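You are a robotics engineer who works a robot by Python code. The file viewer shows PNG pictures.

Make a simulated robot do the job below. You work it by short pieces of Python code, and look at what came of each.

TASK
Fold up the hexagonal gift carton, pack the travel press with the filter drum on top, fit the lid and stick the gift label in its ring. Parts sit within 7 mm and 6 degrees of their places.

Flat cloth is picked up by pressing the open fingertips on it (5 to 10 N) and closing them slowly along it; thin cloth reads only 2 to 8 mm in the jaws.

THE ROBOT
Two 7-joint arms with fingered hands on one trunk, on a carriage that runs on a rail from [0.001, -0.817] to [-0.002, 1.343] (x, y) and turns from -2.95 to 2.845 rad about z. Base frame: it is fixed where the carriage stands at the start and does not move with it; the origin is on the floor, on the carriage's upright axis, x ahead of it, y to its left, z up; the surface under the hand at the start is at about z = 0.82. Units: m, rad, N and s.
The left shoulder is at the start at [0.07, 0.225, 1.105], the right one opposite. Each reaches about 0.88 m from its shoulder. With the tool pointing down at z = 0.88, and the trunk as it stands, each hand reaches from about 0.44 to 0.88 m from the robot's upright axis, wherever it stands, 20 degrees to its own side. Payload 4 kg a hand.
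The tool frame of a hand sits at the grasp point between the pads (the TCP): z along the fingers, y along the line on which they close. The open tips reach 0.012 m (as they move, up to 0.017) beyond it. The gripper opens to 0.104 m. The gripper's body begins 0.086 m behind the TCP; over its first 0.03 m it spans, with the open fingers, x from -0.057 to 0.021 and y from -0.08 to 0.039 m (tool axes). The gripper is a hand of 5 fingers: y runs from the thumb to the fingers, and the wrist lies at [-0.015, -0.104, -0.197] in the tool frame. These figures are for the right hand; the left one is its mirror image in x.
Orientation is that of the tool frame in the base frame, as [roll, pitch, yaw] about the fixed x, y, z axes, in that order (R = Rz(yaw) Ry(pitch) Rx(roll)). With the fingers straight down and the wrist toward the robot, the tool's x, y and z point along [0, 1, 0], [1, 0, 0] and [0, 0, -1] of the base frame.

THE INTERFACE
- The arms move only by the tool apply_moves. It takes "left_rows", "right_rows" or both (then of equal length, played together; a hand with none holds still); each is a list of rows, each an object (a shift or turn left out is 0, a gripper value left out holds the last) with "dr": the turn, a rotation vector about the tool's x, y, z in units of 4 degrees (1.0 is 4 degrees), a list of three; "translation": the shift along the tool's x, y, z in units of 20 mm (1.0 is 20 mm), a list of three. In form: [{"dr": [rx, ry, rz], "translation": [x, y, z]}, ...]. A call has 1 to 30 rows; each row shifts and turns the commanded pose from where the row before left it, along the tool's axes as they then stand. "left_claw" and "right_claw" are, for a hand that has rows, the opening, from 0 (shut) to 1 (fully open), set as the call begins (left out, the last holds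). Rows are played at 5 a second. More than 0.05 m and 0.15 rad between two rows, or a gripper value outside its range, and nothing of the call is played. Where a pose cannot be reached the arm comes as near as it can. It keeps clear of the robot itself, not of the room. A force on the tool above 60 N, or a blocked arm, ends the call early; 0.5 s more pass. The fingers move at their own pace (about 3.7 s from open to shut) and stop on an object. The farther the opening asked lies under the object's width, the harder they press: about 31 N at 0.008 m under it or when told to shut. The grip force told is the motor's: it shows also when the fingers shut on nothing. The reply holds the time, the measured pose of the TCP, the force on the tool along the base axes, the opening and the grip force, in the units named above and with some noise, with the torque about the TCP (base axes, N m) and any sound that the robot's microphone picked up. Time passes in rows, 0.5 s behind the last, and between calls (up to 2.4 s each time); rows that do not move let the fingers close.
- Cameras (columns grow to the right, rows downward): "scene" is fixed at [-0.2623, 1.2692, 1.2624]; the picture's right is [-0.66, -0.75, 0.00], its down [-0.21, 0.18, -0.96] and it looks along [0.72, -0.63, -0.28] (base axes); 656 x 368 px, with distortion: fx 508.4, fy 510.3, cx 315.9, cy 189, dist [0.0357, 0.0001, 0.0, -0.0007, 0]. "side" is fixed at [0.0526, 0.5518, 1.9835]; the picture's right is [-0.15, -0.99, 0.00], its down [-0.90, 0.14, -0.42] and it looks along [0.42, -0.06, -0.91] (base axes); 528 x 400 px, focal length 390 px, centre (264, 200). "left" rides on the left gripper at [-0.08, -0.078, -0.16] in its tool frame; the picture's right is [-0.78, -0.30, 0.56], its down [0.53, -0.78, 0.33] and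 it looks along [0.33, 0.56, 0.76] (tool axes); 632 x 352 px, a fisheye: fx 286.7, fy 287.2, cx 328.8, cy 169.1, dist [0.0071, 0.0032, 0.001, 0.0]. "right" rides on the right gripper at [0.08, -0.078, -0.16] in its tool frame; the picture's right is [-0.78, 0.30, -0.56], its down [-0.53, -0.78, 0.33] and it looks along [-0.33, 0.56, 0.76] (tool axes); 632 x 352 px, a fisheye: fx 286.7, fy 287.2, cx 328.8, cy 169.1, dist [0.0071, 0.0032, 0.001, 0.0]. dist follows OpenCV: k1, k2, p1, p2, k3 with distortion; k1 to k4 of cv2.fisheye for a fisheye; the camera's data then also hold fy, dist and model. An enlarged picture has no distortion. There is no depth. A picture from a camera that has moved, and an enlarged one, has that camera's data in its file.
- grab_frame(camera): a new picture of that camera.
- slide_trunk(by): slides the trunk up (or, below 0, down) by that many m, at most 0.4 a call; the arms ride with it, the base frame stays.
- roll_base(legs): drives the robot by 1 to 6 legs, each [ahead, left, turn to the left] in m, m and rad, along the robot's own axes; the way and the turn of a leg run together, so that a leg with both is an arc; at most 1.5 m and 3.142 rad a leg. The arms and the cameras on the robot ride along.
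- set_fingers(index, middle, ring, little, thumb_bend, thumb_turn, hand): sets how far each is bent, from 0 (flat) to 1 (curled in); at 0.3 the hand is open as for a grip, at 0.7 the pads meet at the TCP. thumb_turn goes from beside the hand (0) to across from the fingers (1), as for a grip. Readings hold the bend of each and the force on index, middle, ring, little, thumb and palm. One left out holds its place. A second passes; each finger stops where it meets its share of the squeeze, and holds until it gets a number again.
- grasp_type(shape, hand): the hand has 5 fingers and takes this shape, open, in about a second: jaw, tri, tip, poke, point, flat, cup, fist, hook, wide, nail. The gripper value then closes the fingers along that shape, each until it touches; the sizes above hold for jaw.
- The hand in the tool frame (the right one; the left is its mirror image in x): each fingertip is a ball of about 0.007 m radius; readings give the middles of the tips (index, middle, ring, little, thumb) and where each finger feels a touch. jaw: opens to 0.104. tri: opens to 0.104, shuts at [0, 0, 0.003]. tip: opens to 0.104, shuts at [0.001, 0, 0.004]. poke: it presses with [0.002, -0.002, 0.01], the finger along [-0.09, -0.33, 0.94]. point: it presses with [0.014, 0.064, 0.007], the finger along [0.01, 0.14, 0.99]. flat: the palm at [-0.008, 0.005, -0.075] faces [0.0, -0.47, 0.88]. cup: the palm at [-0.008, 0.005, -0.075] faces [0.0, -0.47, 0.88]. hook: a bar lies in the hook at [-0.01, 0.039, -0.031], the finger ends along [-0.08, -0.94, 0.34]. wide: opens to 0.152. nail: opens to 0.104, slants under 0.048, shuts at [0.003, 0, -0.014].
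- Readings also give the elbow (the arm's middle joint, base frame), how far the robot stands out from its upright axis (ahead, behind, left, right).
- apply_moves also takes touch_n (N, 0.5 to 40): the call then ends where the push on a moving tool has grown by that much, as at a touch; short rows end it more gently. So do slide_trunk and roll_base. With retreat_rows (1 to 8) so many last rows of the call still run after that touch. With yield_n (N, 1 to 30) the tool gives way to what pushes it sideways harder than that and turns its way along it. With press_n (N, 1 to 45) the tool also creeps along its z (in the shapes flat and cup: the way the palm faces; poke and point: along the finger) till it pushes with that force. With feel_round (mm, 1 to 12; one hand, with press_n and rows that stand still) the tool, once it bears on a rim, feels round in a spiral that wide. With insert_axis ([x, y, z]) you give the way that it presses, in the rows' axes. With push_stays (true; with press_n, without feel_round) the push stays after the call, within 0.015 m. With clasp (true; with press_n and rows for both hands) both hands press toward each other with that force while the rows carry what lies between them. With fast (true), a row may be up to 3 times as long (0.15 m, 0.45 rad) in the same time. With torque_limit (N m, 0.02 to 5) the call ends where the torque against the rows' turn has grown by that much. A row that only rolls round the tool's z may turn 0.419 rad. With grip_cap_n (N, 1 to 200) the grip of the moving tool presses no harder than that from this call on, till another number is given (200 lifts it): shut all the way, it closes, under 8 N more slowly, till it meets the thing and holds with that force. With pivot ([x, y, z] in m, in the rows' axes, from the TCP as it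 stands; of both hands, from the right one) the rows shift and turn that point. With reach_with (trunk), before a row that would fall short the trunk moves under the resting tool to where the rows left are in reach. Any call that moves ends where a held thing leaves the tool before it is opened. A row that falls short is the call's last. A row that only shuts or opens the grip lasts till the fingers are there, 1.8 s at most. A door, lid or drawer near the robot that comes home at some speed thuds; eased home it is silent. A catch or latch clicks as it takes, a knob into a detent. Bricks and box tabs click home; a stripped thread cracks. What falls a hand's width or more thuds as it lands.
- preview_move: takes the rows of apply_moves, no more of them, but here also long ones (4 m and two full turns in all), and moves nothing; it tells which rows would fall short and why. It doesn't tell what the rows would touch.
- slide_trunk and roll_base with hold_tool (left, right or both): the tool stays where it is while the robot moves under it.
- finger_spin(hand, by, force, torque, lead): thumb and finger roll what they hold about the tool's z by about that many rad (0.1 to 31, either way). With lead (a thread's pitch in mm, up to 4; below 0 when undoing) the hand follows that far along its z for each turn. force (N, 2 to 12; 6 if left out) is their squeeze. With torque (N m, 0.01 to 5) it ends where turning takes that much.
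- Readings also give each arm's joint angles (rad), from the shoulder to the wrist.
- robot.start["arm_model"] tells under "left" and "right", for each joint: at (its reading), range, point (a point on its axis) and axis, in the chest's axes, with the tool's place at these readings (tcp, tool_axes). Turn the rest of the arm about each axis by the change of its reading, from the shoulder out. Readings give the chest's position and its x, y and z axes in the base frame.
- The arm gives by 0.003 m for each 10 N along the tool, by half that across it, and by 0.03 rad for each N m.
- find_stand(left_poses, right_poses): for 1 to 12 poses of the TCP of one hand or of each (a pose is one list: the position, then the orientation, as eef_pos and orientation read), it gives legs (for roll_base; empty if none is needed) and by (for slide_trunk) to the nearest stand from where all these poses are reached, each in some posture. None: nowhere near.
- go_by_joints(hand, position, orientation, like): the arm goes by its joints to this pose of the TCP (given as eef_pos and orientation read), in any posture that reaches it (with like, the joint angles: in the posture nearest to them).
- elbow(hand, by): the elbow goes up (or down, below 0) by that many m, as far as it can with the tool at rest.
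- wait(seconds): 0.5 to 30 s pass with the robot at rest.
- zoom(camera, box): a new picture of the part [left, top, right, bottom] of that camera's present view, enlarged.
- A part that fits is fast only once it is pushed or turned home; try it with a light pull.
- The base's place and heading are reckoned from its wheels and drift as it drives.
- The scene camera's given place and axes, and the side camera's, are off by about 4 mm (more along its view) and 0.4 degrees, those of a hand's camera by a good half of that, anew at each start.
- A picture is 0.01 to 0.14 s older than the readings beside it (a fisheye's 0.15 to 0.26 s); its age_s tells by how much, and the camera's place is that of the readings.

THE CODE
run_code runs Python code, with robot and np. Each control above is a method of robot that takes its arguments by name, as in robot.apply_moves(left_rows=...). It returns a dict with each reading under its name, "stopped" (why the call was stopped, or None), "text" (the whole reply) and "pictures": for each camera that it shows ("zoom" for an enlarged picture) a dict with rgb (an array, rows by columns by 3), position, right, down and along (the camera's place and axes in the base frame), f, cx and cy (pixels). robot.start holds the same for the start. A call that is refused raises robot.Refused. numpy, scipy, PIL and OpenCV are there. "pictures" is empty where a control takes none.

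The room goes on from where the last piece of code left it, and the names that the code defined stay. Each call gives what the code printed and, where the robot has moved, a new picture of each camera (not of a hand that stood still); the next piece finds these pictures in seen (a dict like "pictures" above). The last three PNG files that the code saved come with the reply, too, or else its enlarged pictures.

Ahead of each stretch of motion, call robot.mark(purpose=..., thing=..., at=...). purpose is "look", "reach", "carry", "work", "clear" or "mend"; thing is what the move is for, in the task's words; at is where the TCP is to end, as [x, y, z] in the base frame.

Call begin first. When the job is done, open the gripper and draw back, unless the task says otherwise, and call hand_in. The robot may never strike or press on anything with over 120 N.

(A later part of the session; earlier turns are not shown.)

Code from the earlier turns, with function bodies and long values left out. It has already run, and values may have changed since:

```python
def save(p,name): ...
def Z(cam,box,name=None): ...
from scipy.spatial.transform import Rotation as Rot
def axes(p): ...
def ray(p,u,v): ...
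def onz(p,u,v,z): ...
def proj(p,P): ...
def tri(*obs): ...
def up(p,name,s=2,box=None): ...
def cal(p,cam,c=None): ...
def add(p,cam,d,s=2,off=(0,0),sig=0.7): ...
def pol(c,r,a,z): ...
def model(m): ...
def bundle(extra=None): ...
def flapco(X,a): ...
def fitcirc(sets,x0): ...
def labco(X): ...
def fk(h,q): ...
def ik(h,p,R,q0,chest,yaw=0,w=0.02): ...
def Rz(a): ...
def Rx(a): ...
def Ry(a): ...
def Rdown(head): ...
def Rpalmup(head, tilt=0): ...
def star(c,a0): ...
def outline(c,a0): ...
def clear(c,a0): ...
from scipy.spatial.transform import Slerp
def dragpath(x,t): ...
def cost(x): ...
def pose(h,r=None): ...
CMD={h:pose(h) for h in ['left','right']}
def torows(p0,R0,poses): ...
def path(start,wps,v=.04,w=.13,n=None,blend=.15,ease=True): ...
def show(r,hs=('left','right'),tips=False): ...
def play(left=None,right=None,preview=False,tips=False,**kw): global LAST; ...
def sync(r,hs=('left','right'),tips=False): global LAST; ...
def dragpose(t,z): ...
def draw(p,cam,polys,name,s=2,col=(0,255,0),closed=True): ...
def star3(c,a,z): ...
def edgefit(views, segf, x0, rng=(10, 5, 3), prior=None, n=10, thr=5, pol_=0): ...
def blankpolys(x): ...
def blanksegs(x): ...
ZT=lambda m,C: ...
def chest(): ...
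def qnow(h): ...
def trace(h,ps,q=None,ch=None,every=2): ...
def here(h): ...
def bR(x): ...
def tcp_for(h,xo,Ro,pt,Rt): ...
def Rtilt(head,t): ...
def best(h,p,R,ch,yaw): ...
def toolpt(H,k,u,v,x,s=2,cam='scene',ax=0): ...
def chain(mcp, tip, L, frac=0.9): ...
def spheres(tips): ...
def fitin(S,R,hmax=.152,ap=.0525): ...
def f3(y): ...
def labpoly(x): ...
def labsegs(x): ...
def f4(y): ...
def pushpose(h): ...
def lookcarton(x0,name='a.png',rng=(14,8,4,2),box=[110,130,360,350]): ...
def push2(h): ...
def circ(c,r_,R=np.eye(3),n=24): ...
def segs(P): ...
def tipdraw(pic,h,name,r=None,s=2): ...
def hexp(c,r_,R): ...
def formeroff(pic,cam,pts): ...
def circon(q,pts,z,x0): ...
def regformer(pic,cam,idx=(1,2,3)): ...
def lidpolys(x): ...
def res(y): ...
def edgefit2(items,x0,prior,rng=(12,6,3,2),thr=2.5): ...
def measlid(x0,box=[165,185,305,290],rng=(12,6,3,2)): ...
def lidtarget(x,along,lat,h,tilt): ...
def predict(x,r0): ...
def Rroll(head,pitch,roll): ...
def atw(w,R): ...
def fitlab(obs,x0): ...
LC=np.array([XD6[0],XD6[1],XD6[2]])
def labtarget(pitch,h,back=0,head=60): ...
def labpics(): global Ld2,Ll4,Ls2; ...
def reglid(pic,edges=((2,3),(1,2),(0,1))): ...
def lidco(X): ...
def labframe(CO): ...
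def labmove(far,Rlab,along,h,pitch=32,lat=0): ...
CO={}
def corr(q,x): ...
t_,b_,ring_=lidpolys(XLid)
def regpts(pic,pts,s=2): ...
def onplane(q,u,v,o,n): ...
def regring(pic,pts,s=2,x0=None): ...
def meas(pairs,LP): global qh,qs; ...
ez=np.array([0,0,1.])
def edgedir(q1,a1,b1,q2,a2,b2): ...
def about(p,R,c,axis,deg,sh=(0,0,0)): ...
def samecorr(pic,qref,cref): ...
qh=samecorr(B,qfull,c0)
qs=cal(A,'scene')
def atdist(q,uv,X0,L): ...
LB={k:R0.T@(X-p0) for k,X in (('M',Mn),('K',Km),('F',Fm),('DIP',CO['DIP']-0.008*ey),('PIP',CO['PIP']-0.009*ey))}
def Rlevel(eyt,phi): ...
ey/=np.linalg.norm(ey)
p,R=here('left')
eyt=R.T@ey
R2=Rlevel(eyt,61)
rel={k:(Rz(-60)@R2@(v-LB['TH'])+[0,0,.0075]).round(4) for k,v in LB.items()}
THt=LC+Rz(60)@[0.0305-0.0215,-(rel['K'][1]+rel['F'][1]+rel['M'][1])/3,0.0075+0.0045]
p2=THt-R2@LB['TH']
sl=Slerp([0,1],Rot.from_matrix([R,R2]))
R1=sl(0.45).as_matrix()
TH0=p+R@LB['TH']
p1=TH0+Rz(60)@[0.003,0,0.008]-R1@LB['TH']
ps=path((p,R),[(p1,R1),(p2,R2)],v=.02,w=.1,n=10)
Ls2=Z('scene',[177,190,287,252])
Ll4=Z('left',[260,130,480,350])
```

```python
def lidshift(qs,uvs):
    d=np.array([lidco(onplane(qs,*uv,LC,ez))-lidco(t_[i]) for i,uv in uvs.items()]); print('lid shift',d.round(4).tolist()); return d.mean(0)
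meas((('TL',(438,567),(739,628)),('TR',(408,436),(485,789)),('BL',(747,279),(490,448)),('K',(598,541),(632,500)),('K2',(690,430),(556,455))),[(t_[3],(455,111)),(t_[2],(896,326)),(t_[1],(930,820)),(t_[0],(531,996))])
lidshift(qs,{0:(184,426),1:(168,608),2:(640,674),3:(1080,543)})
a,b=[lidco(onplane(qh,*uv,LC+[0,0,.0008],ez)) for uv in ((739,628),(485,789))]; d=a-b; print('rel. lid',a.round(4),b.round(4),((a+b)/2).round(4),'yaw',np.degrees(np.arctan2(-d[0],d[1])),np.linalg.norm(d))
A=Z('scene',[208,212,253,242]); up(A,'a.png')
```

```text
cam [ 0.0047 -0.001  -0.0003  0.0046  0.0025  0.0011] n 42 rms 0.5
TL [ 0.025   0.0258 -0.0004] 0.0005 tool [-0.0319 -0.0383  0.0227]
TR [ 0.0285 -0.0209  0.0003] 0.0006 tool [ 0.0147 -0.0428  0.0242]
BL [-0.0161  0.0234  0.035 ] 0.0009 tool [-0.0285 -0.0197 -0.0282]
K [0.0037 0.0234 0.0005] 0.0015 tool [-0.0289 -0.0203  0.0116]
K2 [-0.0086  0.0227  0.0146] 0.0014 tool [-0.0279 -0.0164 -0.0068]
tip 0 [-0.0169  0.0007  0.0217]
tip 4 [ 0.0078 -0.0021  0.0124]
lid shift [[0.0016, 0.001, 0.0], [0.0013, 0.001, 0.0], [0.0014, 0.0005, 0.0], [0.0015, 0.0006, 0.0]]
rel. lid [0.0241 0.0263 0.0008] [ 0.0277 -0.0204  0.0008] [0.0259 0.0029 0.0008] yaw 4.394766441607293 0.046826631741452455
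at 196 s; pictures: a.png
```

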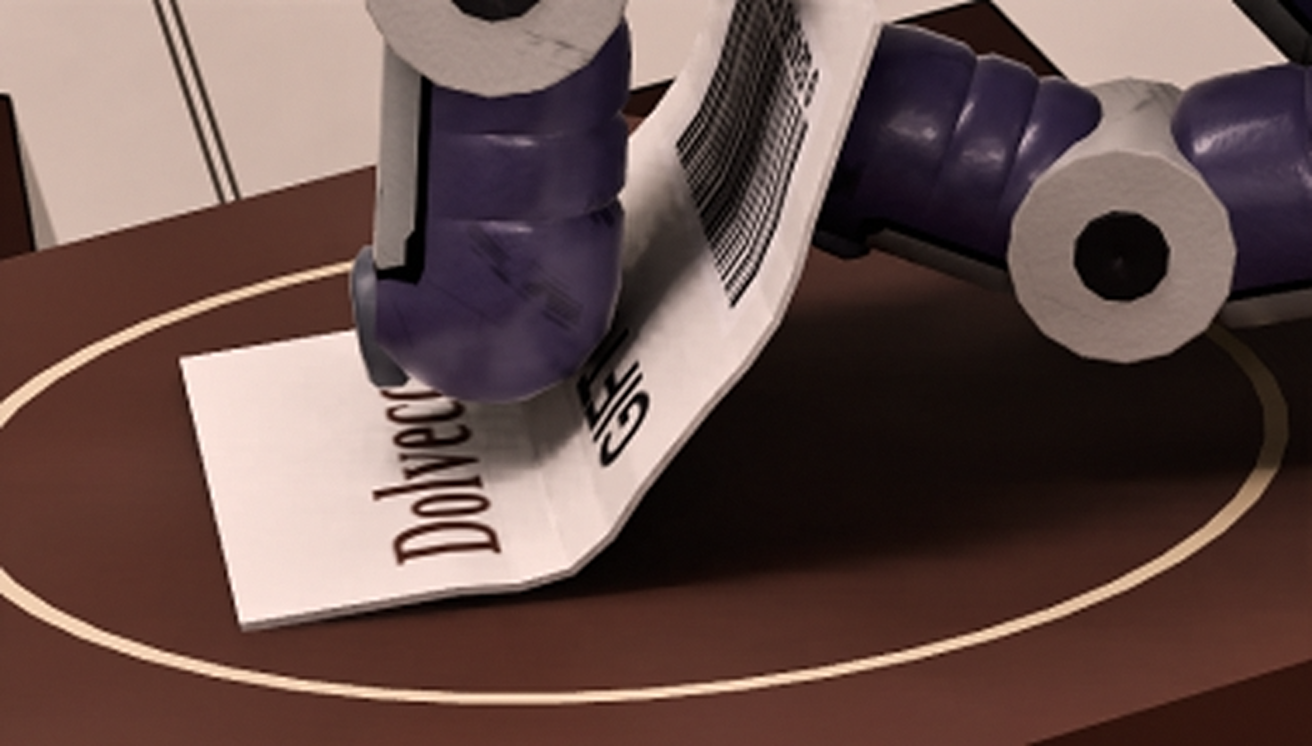

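```python
p,R=CMD['left']; pm,Rm=pose('left'); Cc=LC+Rz(60)@[-0.008,0,0.015]+(p-pm)
w1=about(p,R,Cc,ez,-4.5,Rz(60)@[0.0038,-0.0003,-0.001]); p2=w1[0]+[0,0,-0.007]
ps=path((p,R),[w1],n=3)+path(w1,[(p2,w1[1])],n=8,ease=False)
robot.mark(purpose='work',thing='gift label',at=[float(x) for x in w1[0]+[0,0,-0.004]])
r=play(left=ps,touch_n=2.5,tips=True)
```

```text
left 11 rows; off by [-0.0006 -0.0002  0.0029] 0.0092
t 198.1 stopped stopped in row 10 (left hand): the force on the tool changed by as much as was asked; the commanded pose now lies on the row's line, as far along as the tool got | stopped in row 10 (left hand): the force on the tool changed by as much as was asked; the commanded pose now lies on the row's line, as far along as the tool got
   left_touch [None, None, None, None, [-0.007, -0.0299, 0.0097]]
   left joints allow a turn about the tool's z of [1.047, -1.396]
   stopped in row 10 (left hand) the force on the tool changed by as much as was asked; the commanded pose now lies on the row's line, as far along as the tool got
  left [0.3856 0.8593 0.9671] [-2.633  0.008 -0.623] F [-0.4, -0.3, 0.2] T [0.03, 0.03, 0.0] open 0.0109 grip 0.4 ff [0.1, 0.0, 0.1, 0.0, 0.6, 0.1]
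     q [0.97, 1.435, -1.408, 1.157, 1.759, -1.26, -2.531] elbow [0.1228, 0.7394, 1.3211]
     tips [[-0.0052, -0.0124, -0.016], [0.0084, -0.0017, -0.0592], [0.0249, -0.0042, -0.0664], [0.0359, -0.0062, -0.0711], [-0.0083, -0.0306, 0.0018]] bend [0.81, 1.0, 1.0, 1.0, 0.46, 1.0]
  chest [-0.0011, 0.1789, 1.3546] [0.0009, 0.1808, -0.004]
at 198 s; pictures: scene, left, side
```

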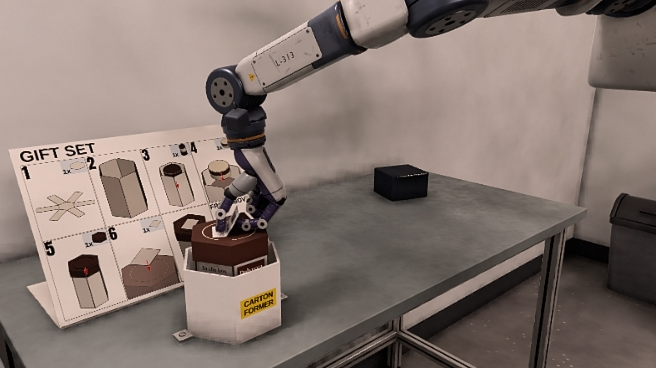

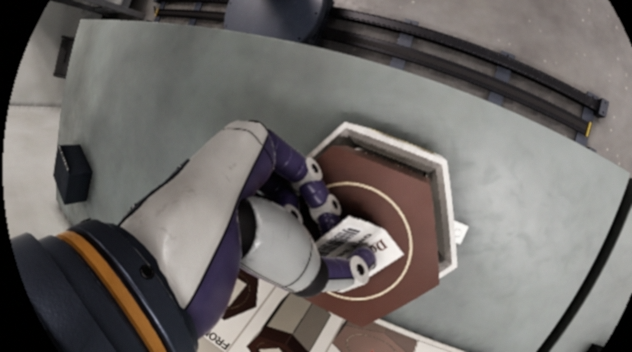

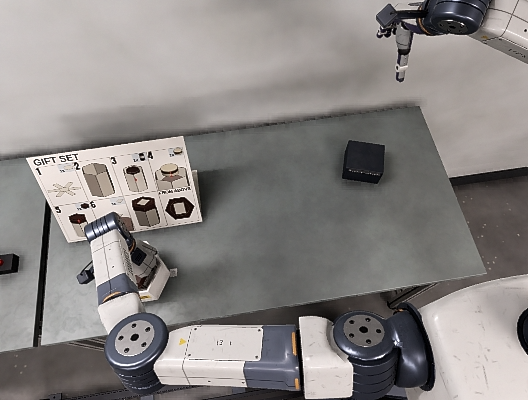

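```python
Ls2=Z('scene',[177,190,287,252]); Ll4=Z('left',[260,130,480,350]); up(Ls2,'a.png'); up(Ll4,'b.png')
```

```text
at 198 s; pictures: a.png, b.png
```

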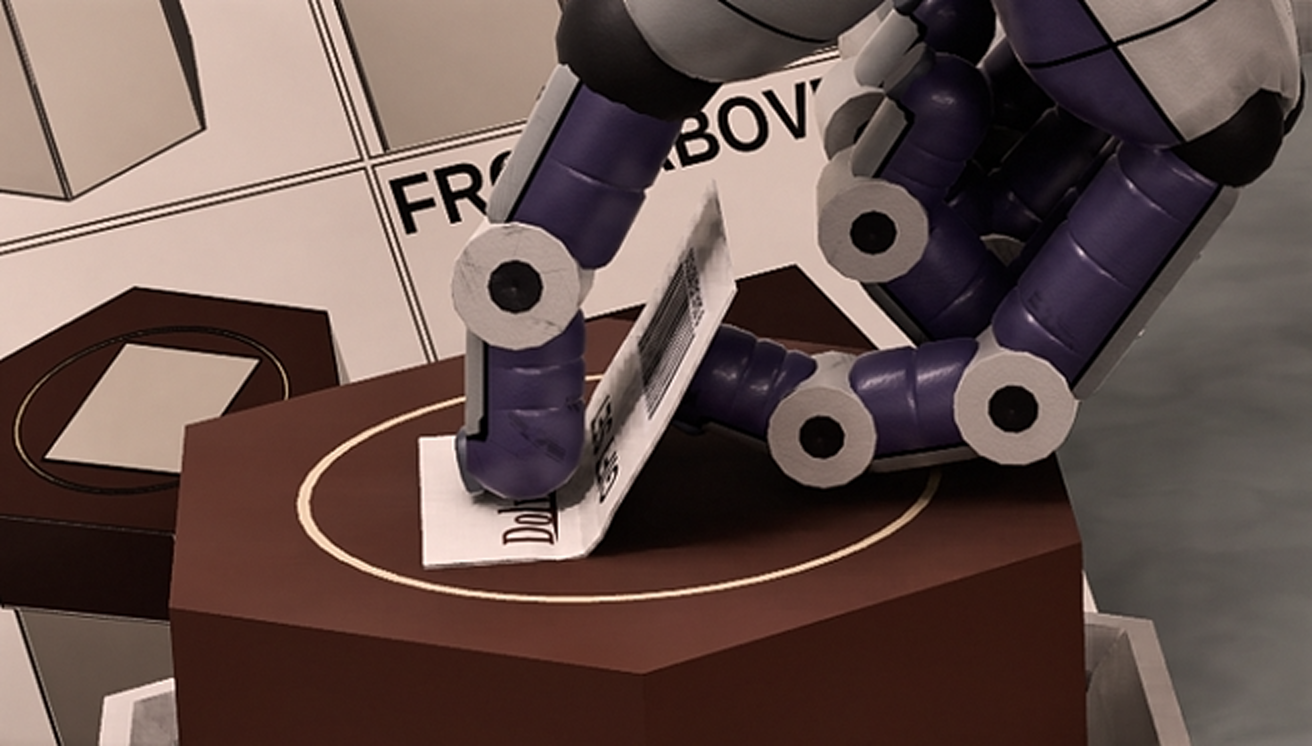

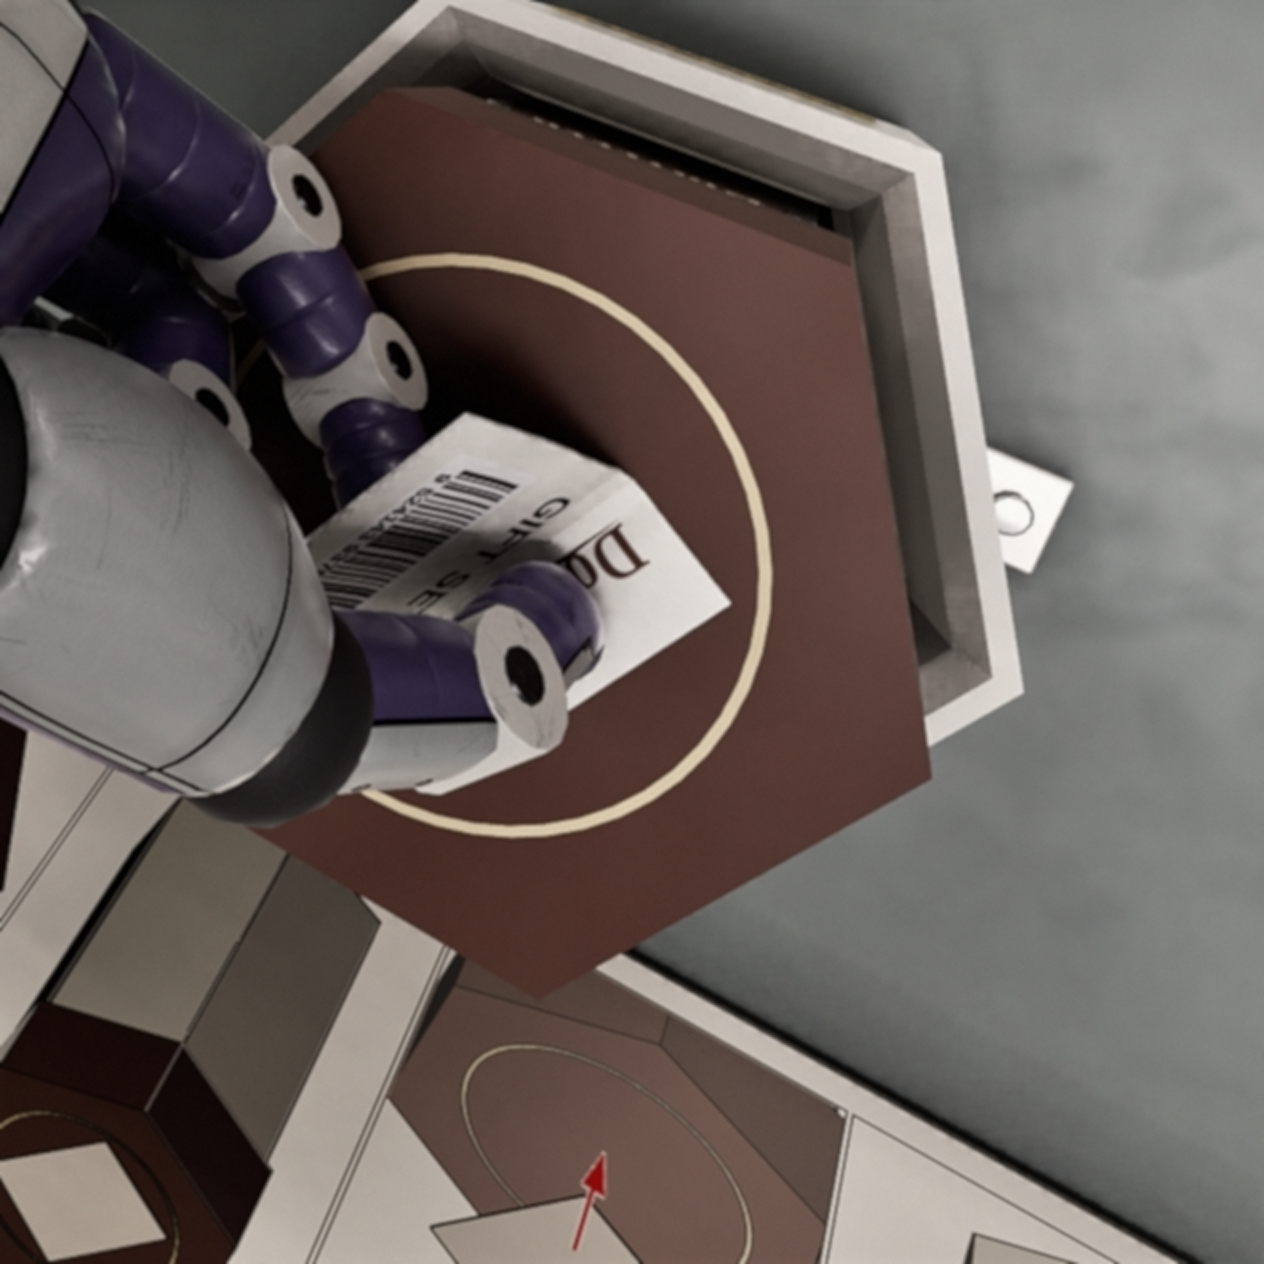

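```python
meas((('TL',(423,567),(732,603)),('BL',(737,288),(468,412)),('K',(584,555),(636,480))),[(t_[3],(390,88)),(t_[2],(853,266)),(t_[1],(931,777)),(t_[0],(541,999))])
sh=lidshift(qs,{0:(187,425),1:(170,607),2:(644,673),3:(1082,542)})
o=LC+[0,0,.0006]
a,b,c=[lidco(onplane(qh,*uv,o,ez)) for uv in ((732,603),(572,709),(636,480))]; d=a-b; print('hand rel. lid',a.round(4),b.round(4),c.round(4),'yaw',np.degrees(np.arctan2(-d[0],d[1])))
a,b,c=[lidco(onplane(qs,*uv,o,ez))-sh for uv in ((423,566),(419,437),(584,555))]; d=a-b; print('scene rel. lid',a.round(4),b.round(4),c.round(4),'yaw',np.degrees(np.arctan2(-d[0],d[1])),np.linalg.norm(d))
A=Z('scene',[208,212,253,242]); up(A,'a.png')
```

```text
cam [ 0.0045 -0.003  -0.0007  0.0054  0.0004  0.0041] n 40 rms 0.49
TL [ 0.0268  0.0264 -0.    ] 0.0005 tool [-0.0335 -0.0381  0.0153]
BL [-0.0145  0.0266  0.035 ] 0.0007 tool [-0.0299 -0.0193 -0.0353]
K [0.0066 0.0265 0.0002] 0.0004 tool [-0.0316 -0.0207  0.0053]
tip 0 [-0.0135  0.0019  0.0146]
tip 4 [0.0112 0.0026 0.008 ]
lid shift [[0.0012, 0.0007, 0.0], [0.0011, 0.0007, 0.0], [0.0009, 0.0003, 0.0], [0.0012, 0.0003, 0.0]]
hand rel. lid [0.0261 0.0267 0.0006] [ 0.0264 -0.0012  0.0006] [0.0061 0.0267 0.0006] yaw 0.5545377814282167
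scene rel. lid [0.0261 0.0268 0.0006] [ 0.0265 -0.0207  0.0006] [0.0059 0.0269 0.0006] yaw 0.45938383755793966 0.047457749560537194
at 198 s; pictures: a.png
```

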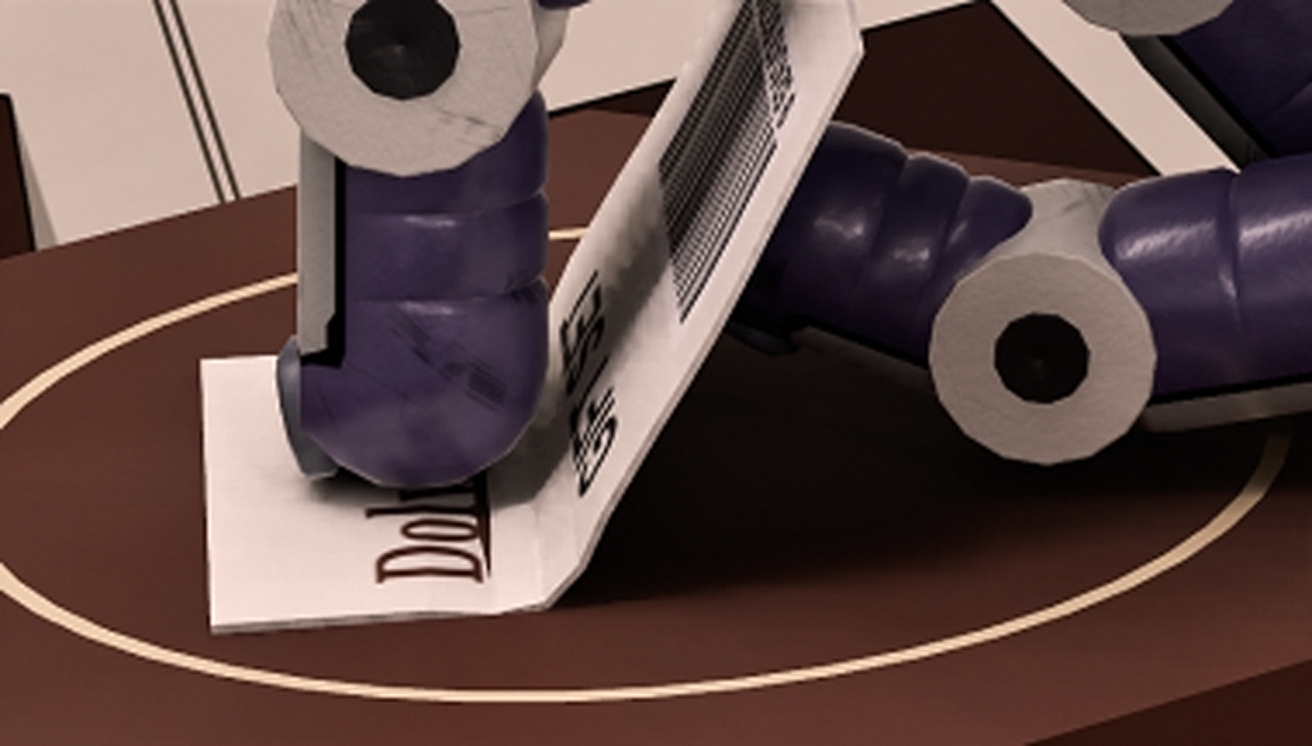

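```python
p,R=CMD['left']; p2=p+Rz(60)@[0.0052,-0.0048,0]
robot.mark(purpose='work',thing='gift label',at=[float(x) for x in p2])
r=play(left=path((p,R),[(p2,R)],n=6),press_n=1.2,insert_axis=[float(x) for x in R.T@[0,0,-1.]],tips=True); print(r['text'][-400:])
```

```text
left 6 rows; off by [ 0.0011  0.0001 -0.0013] 0.001
t 199.9 stopped None | chest axes: [[1.0, 0.0007, -0.0001], [-0.0007, 1.0, 0.0002], [0.0001, -0.0002, 1.0]]
   left_touch [None, [0.0114, 0.0283, -0.0227], None, None, [-0.0088, -0.0331, 0.0099]]
   left joints allow a turn about the tool's z of [1.047, -1.396]
  left [0.3935 0.8615 0.9658] [-2.633  0.008 -0.624] F [-0.5, -0.5, 1.3] T [-0.03, -0.03, -0.02] open 0.011 grip 0.8 ff [0.1, 0.6, 0.0, 0.1, 0.7, 0.0]
     q [0.976, 1.412, -1.403, 1.122, 1.754, -1.271, -2.543] elbow [0.1306, 0.7366, 1.3169]
     tips [[-0.0052, -0.0124, -0.016], [0.0084, -0.0017, -0.0592], [0.0249, -0.0042, -0.0664], [0.0359, -0.0062, -0.0711], [-0.0119, -0.0314, -0.0009]] bend [0.81, 1.0, 1.0, 1.0, 0.48, 0.98]
  chest [-0.0009, 0.1786, 1.3546] [0.0009, 0.1807, -0.004]
, -1.386, 1.306, -1.857, 1.635, -2.033]
right_elbow: [0.3822, -0.0812, 1.4878]
left joints allow a turn about the tool's z of: [1.047, -1.396]
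trunk travel left (down, up): [-0.85, 0.09]
robot x, y, heading: [0.0009, 0.1807, -0.004]
stands out: [0.682, 0.228, 1.384, 1.216]
chest position: [-0.0009, 0.1786, 1.3546]
chest axes: [[1.0, 0.0007, -0.0001], [-0.0007, 1.0, 0.0002], [0.0001, -0.0002, 1.0]]
at 200 s; pictures: scene, left, side
```

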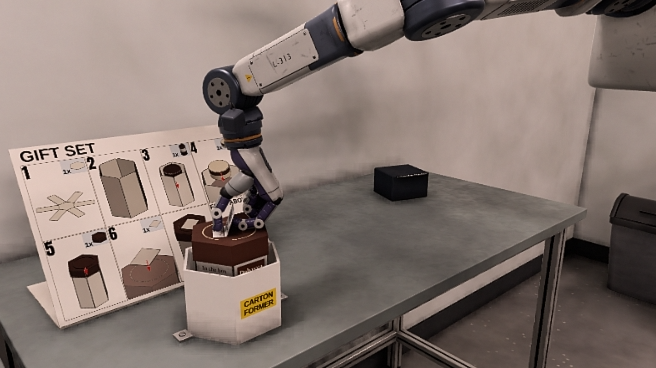

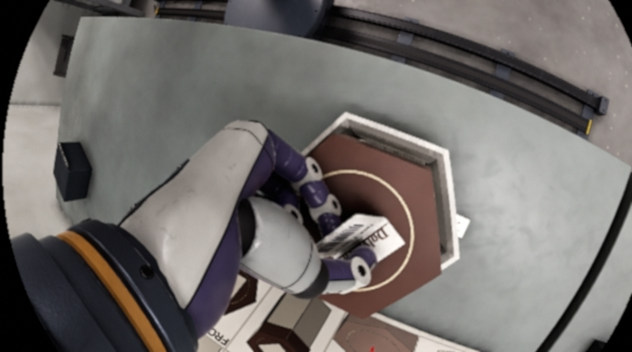

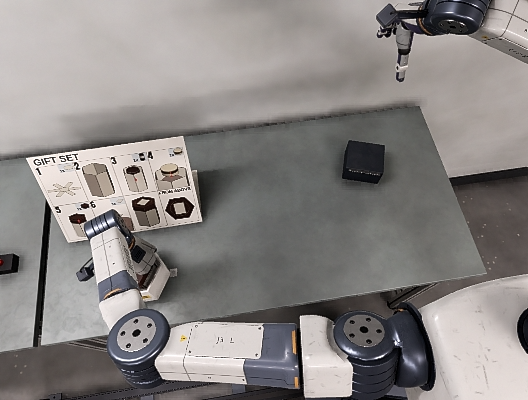

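```python
Ls2=Z('scene',[177,190,287,252]); Ll4=Z('left',[260,130,480,350]); up(Ls2,'a.png'); up(Ll4,'b.png')
```

```text
at 200 s; pictures: a.png, b.png
```

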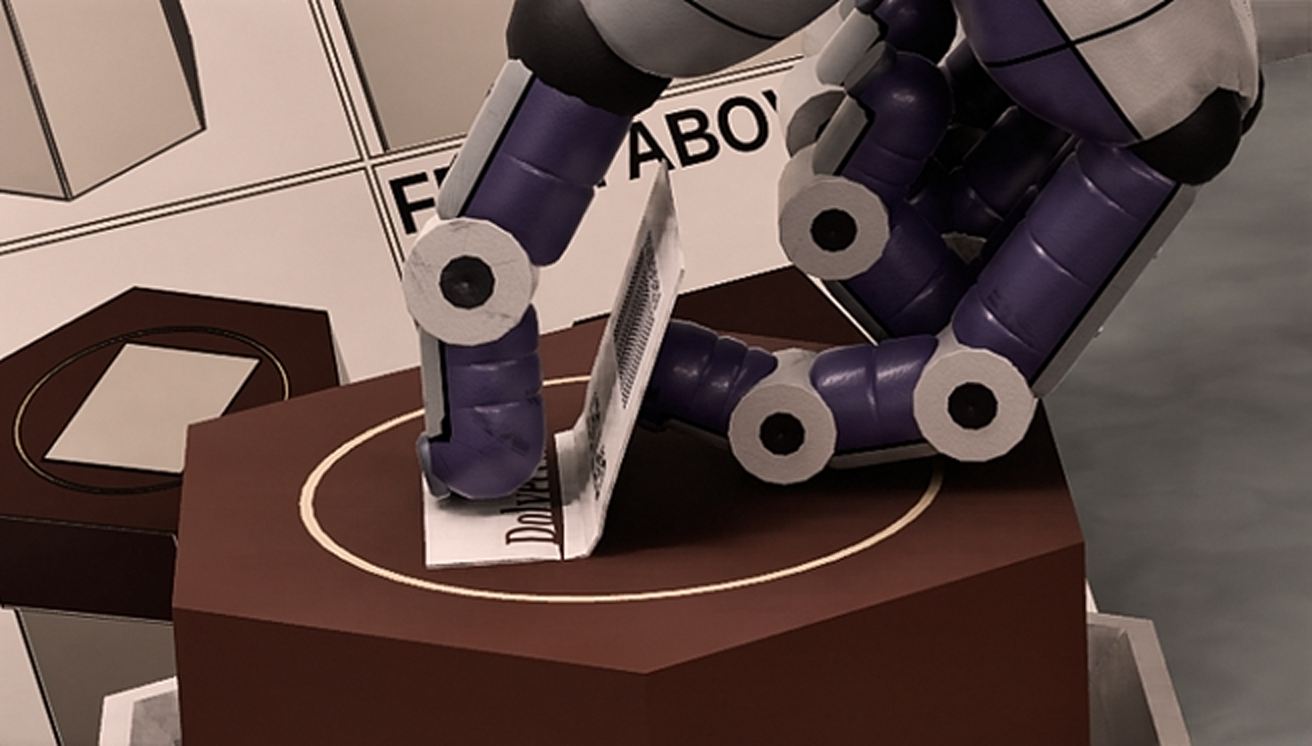

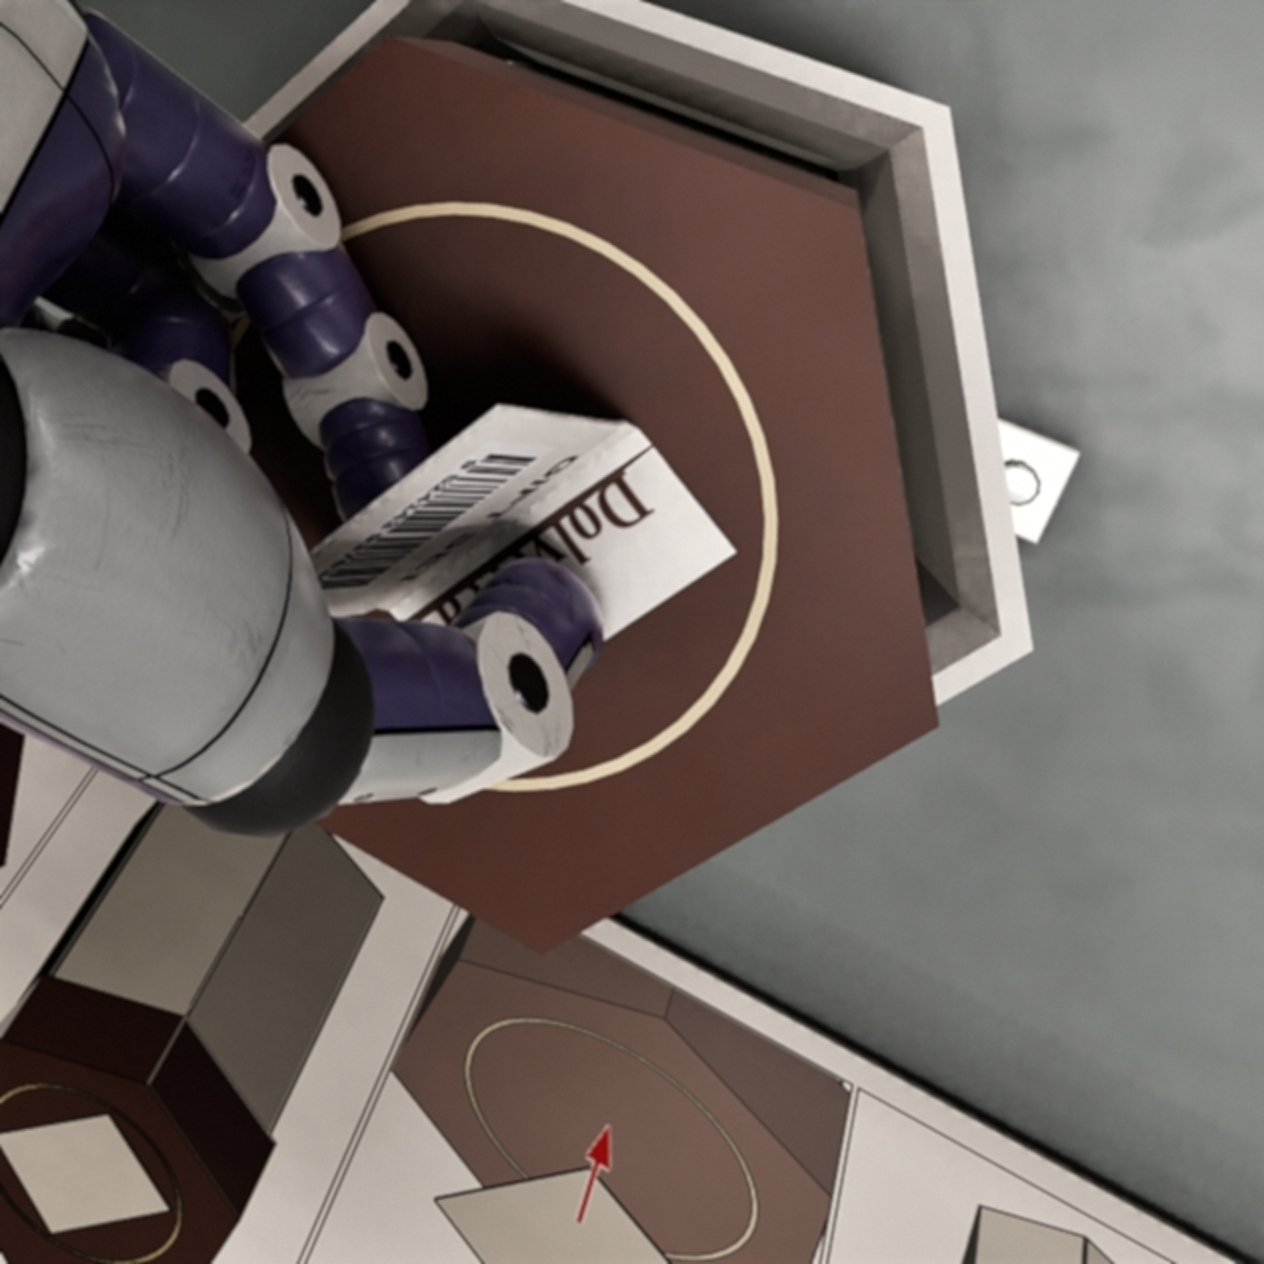

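```python
p,R=here('left'); p1=p+Rz(60)@[-0.001,0,0.004]; p2=p+Rz(60)@[-0.034,0.003,0.026]; p3=p+Rz(60)@[-0.038,0.004,0.038]
R3=Rz(60)@Ry(66)@np.array([[0,-1,0],[0,0,-1],[1,0,0.]]).T
ps=path((p,R),[(p1,R)],n=1)+path((p1,R),[(p2,R),(p3,R3)],v=.02,w=.25,n=9)
robot.mark(purpose='clear',thing='gift label',at=[float(x) for x in p3])
r=play(left=ps,tips=True)
```

```text
left 10 rows; off by [0.0003 0.0008 0.0004] 0.0074
t 202.3 stopped None | chest axes: [[1.0, 0.0008, -0.0001], [-0.0008, 1.0, -0.0001], [0.0001, 0.0001, 1.0]]
   left joints allow a turn about the tool's z of [1.222, -2.618]
  left [0.3713 0.8314 1.0042] [-2.722 -0.007 -0.526] F [0.3, 0.1, -0.1] T [0.01, 0.02, 0.01] open 0.0079 grip 0.0 ff [0.0, 0.0, 0.0, 0.0, 0.0, 0.0]
     q [0.997, 1.515, -1.363, 1.279, 1.817, -1.37, -2.396] elbow [0.1051, 0.7423, 1.337]
     tips [[-0.0052, -0.0124, -0.016], [0.0084, -0.0017, -0.0592], [0.0249, -0.0042, -0.0664], [0.0359, -0.0062, -0.0711], [-0.0002, -0.0294, 0.0001]] bend [0.81, 1.0, 1.0, 1.0, 0.48, 1.0]
  chest [-0.0009, 0.1789, 1.3546] [0.0009, 0.1808, -0.004]
at 202 s; pictures: scene, left, side
```

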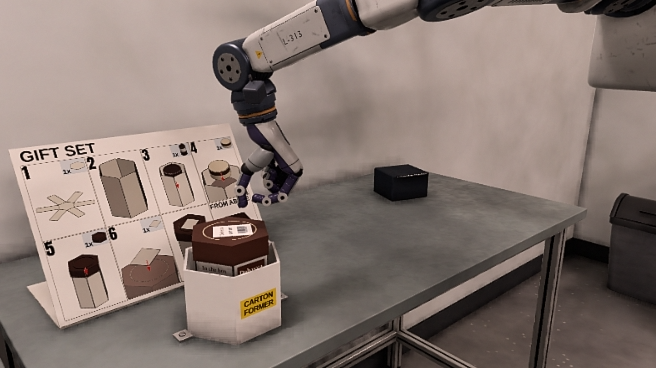

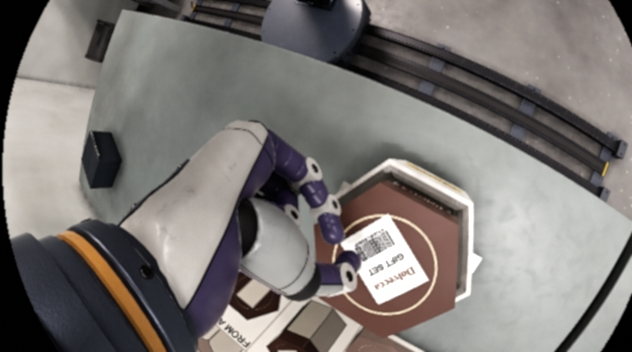

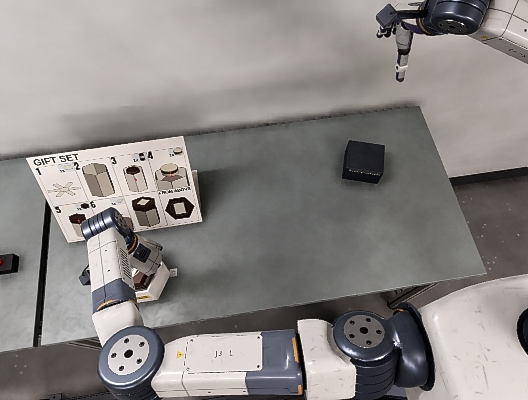

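```python
Ls2=Z('scene',[177,190,287,252]); Ll4=Z('left',[270,140,480,350]); Ld2=Z('side',[85,230,173,296]); up(Ls2,'a.png'); up(Ll4,'b.png'); up(Ld2,'c.png')
```

```text
at 202 s; pictures: a.png, b.png, c.png
```

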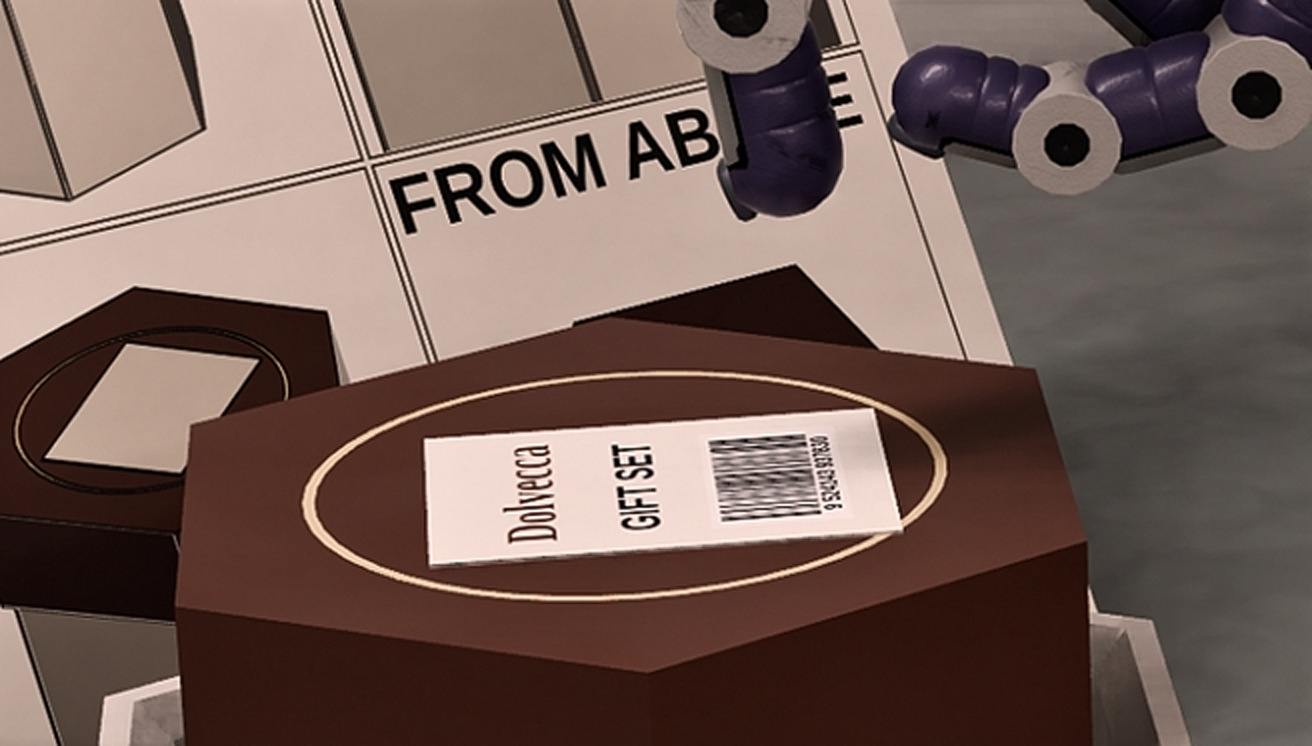

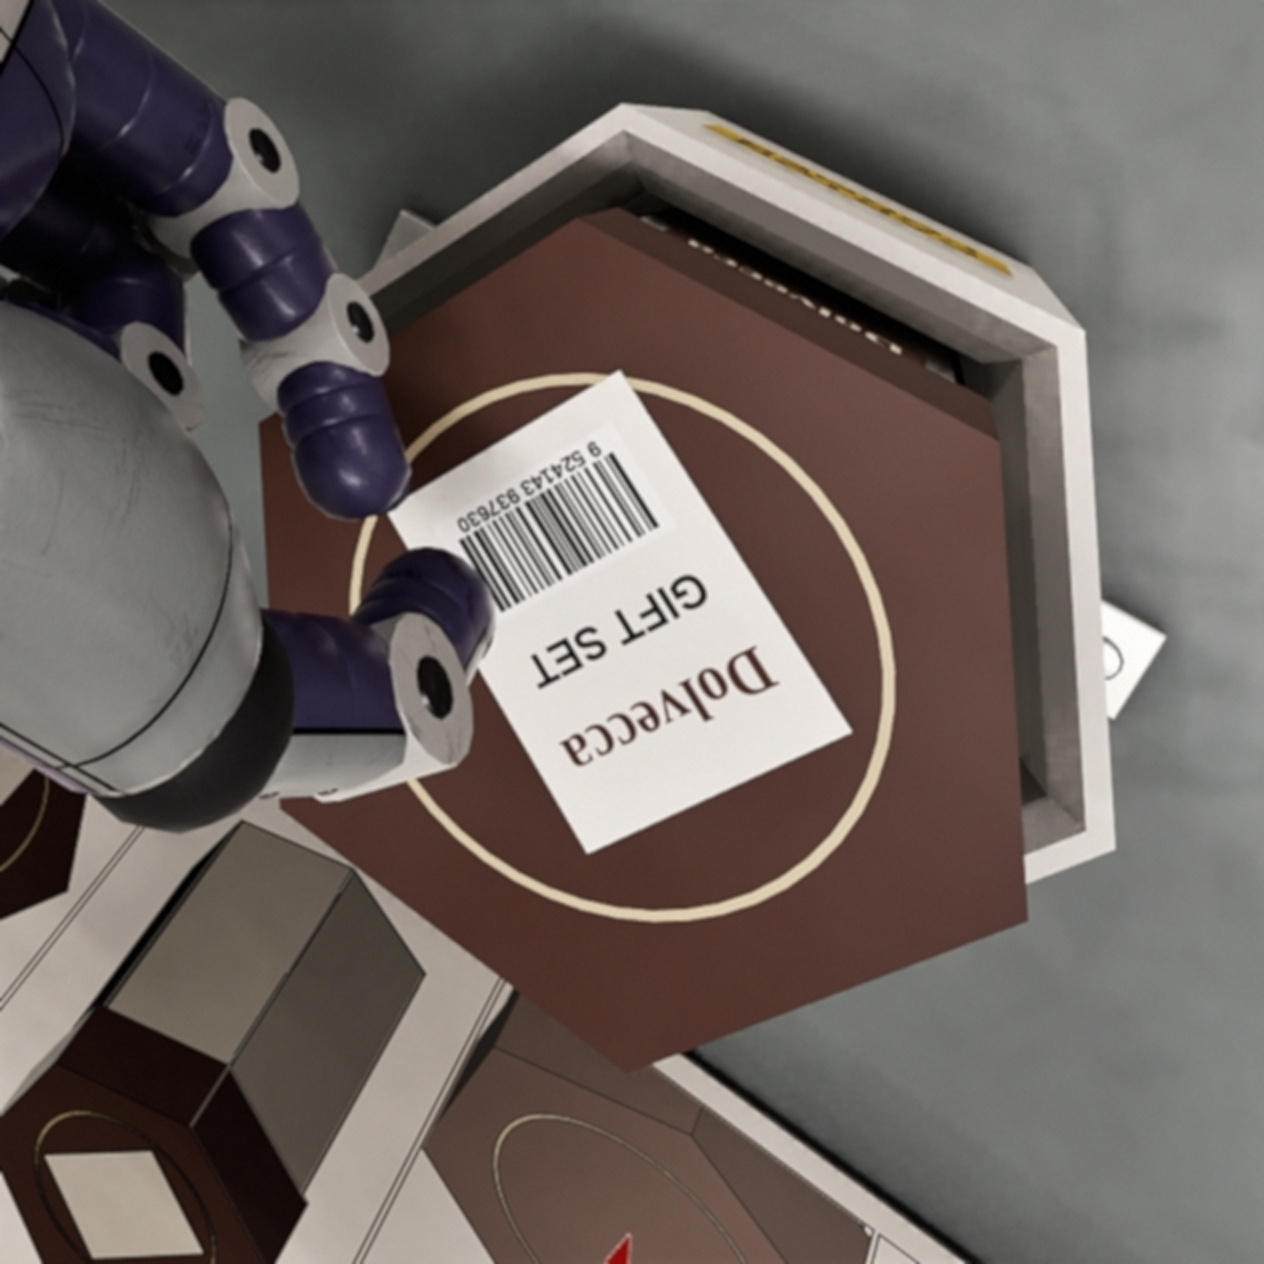

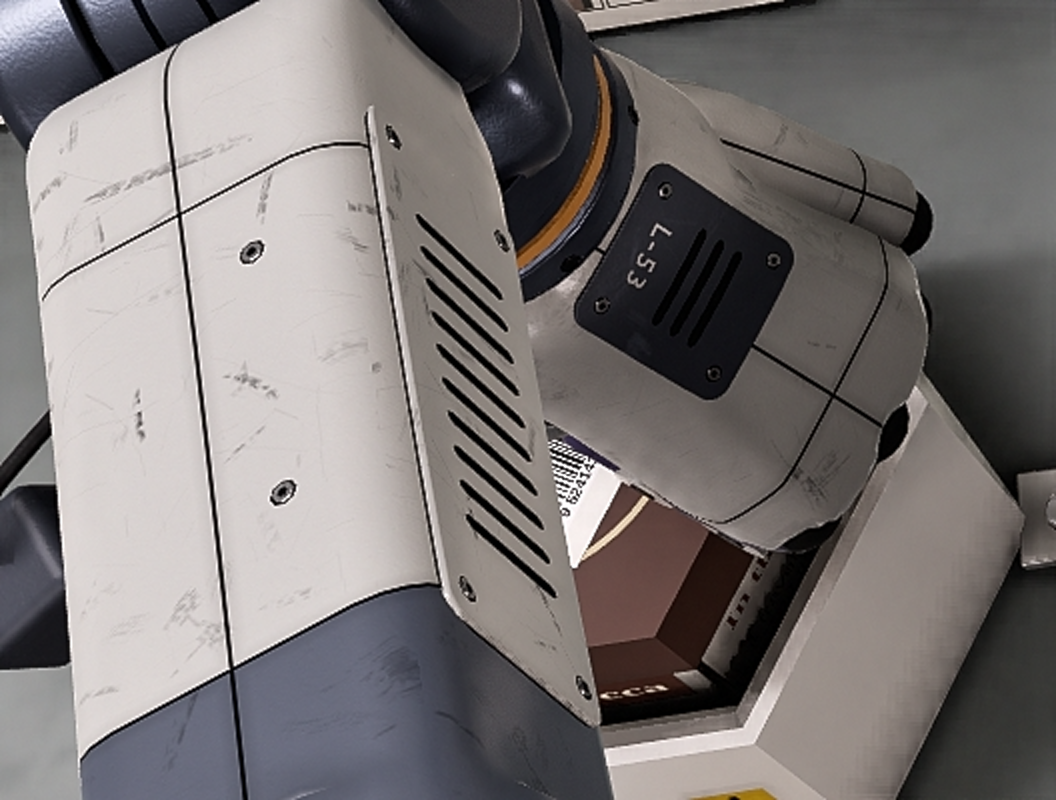

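```python
qh=regring(Ll4,[(t_[3],(580,220)),(t_[2],(999,442)),(t_[1],(1027,920)),(t_[0],(630,1073)),(t_[4],(259,426)),(t_[5],(280,809))]); qs=cal(Ls2,'scene')
o=LC+[0,0,.0007]
a,b,c=[lidco(onplane(qh,*uv,o,ez)) for uv in ((853,731),(589,855),(620,370))]; d=a-b; print('hand',a.round(4),b.round(4),c.round(4),'centre',((b+c)/2).round(4),np.linalg.norm(((b+c)/2)[:2]).round(4),'yaw',np.degrees(np.arctan2(-d[0],d[1])).round(2),np.linalg.norm(d),np.linalg.norm(a-c))
sh=lidshift(qs,{0:(191,425),1:(175,606),2:(648,672),3:(1087,542),4:(1035,369)})
Q=np.array([lidco(onplane(qs,*uv,o,ez))-sh for uv in ((429,564),(424,438),(903,530),(873,408))]); print('scene',Q.round(4),Q.mean(0).round(4))
```

```text
cam [ 0.0032 -0.0041  0.0012  0.0008  0.0002  0.0135] n 55 rms 0.43
hand [0.026  0.0268 0.0007] [ 0.0266 -0.0196  0.0007] [-0.0343  0.0263  0.0007] centre [-0.0038  0.0034  0.0007] 0.0051 yaw 0.78 0.04639789930439904 0.06024214382423602
lid shift [[0.0007, 0.0008, 0.0], [0.0005, 0.0005, 0.0], [0.0004, 0.0001, 0.0], [0.0006, 0.0004, 0.0], [0.0008, 0.0002, 0.0]]
scene [[ 0.0259  0.0266  0.0007]
 [ 0.0264 -0.0198  0.0007]
 [-0.0342  0.0262  0.0007]
 [-0.0337 -0.02    0.0007]] [-0.0039  0.0033  0.0007]
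at 202 s; pictures: none, as the robot has not moved
```

```python
LABC=np.array([-0.0039+0.0006,0.0033+0.0004,0.0007])
robot.mark(purpose='reach',thing='gift label',at=[float(x) for x in LC+Rz(60)@[0.06,0.015,0.05]])
r=robot.grasp_type(shape='jaw',hand='left'); sync(r,['left'],tips=True)
TP=np.array([[-0.0062,0.0583,0.0027],[0.0111,0.0587,0.0042],[0.0278,0.0597,0.0001]])
ef=TP[0]-TP[2]; ef/=np.linalg.norm(ef); RP=Rlevel(ef,52); print((Rz(-60)@RP).round(2),[(Rz(-60)@RP@(t-TP[1])).round(4) for t in TP])
def presspose(s,h): return LC+Rz(60)@(LABC+[s,0,0.0075+h])-RP@TP[1],RP
p,R=CMD['left']; print('middle tip',lidco(p+R@TP[1]).round(4))
R1=Slerp([0,1],Rot.from_matrix([R,RP]))(0.35).as_matrix()
w1=(LC+Rz(60)@[-0.082,-0.006,0.030]-R1@TP[1],R1); w2=presspose(0.014,0.018); w3=presspose(0.021,0.005)
ps=path((p,R),[w1,w2,w3],v=.02,w=.1,n=10,blend=.1)
for a,b in ps: print([lidco(a+b@t).round(3).tolist() for t in TP[1:2]])
assert all(np.hypot(min(0,lidco(a+b@t)[0]+.0573),lidco(a+b@t)[2])>.012 for a,b in ps for t in TP)
trace('left',ps,every=4); pv=play(left=ps+[presspose(0.021,-0.006)],preview=True)
```

```text
t 203.2 stopped None | chest axes: [[1.0, 0.0007, 0.0], [-0.0007, 1.0, 0.0], [0.0, 0.0, 1.0]]
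  left [0.3713 0.8314 1.0041] [-2.722 -0.007 -0.526] F [-0.2, -0.6, 0.8] T [0.01, 0.03, 0.01] open 0.0912 grip 0.2 ff [0.0, 0.1, 0.0, 0.0, 0.1, 0.0]
     q [0.997, 1.513, -1.363, 1.279, 1.815, -1.37, -2.396] elbow [0.1051, 0.7423, 1.337]
     tips [[-0.0059, 0.0543, 0.0038], [0.0112, 0.0505, 0.0032], [0.0273, 0.0487, 0.0021], [0.0435, 0.0461, -0.0139], [0.0001, -0.057, 0.002]] bend [0.34, 0.36, 0.37, 0.42, 0.35, 0.98]
  chest [-0.001, 0.1788, 1.3546] [0.0009, 0.1807, -0.004]
[[ 0.08 -0.79  0.61]
 [-1.   -0.04  0.08]
 [-0.03 -0.62 -0.79]] [array([-0.002 ,  0.0171,  0.002 ]), array([0., 0., 0.]), array([-0.002, -0.017,  0.002])]
middle tip [-0.1003 -0.0155  0.0039]
[[-0.097, -0.014, 0.009]]
[[-0.089, -0.01, 0.02]]
[[-0.078, -0.006, 0.028]]
[[-0.063, -0.004, 0.029]]
[[-0.047, -0.002, 0.028]]
[[-0.03, -0.001, 0.028]]
[[-0.013, 0.001, 0.027]]
[[0.003, 0.003, 0.026]]
[[0.015, 0.004, 0.019]]
[[0.018, 0.004, 0.013]]
0 tcp [0.371 0.835 1.01 ] q [ 1.01  1.52 -1.36  1.28  1.8  -1.38 -2.39] err 0.0 elb [0.1  0.74 1.34] wr [0.38 0.83 1.18] cam [0.3  0.88 1.19]
4 tcp [0.383 0.881 1.036] q [ 1.05  1.52 -1.32  1.22  1.68 -1.38 -2.37] err 0.0 elb [0.1  0.74 1.34] wr [0.39 0.85 1.2 ] cam [0.31 0.9  1.21]
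8 tcp [0.406 0.934 1.031] q [ 1.07  1.41 -1.31  0.98  1.6  -1.34 -2.45] err 0.0 elb [0.14 0.74 1.32] wr [0.41 0.89 1.2 ] cam [0.32 0.93 1.21]
9 tcp [0.407 0.936 1.026] q [ 1.07  1.39 -1.31  0.95  1.6  -1.33 -2.46] err 0.0 elb [0.14 0.74 1.32] wr [0.41 0.89 1.19] cam [0.32 0.93 1.2 ]
every row is in reach
left fingertips at the last pose, as now bent (base frame): [[0.382, 0.9, 0.977], [0.398, 0.895, 0.977], [0.413, 0.888, 0.98], [0.423, 0.87, 0.993], [0.429, 0.978, 1.049]]
at 203 s; pictures: scene, left, side
```

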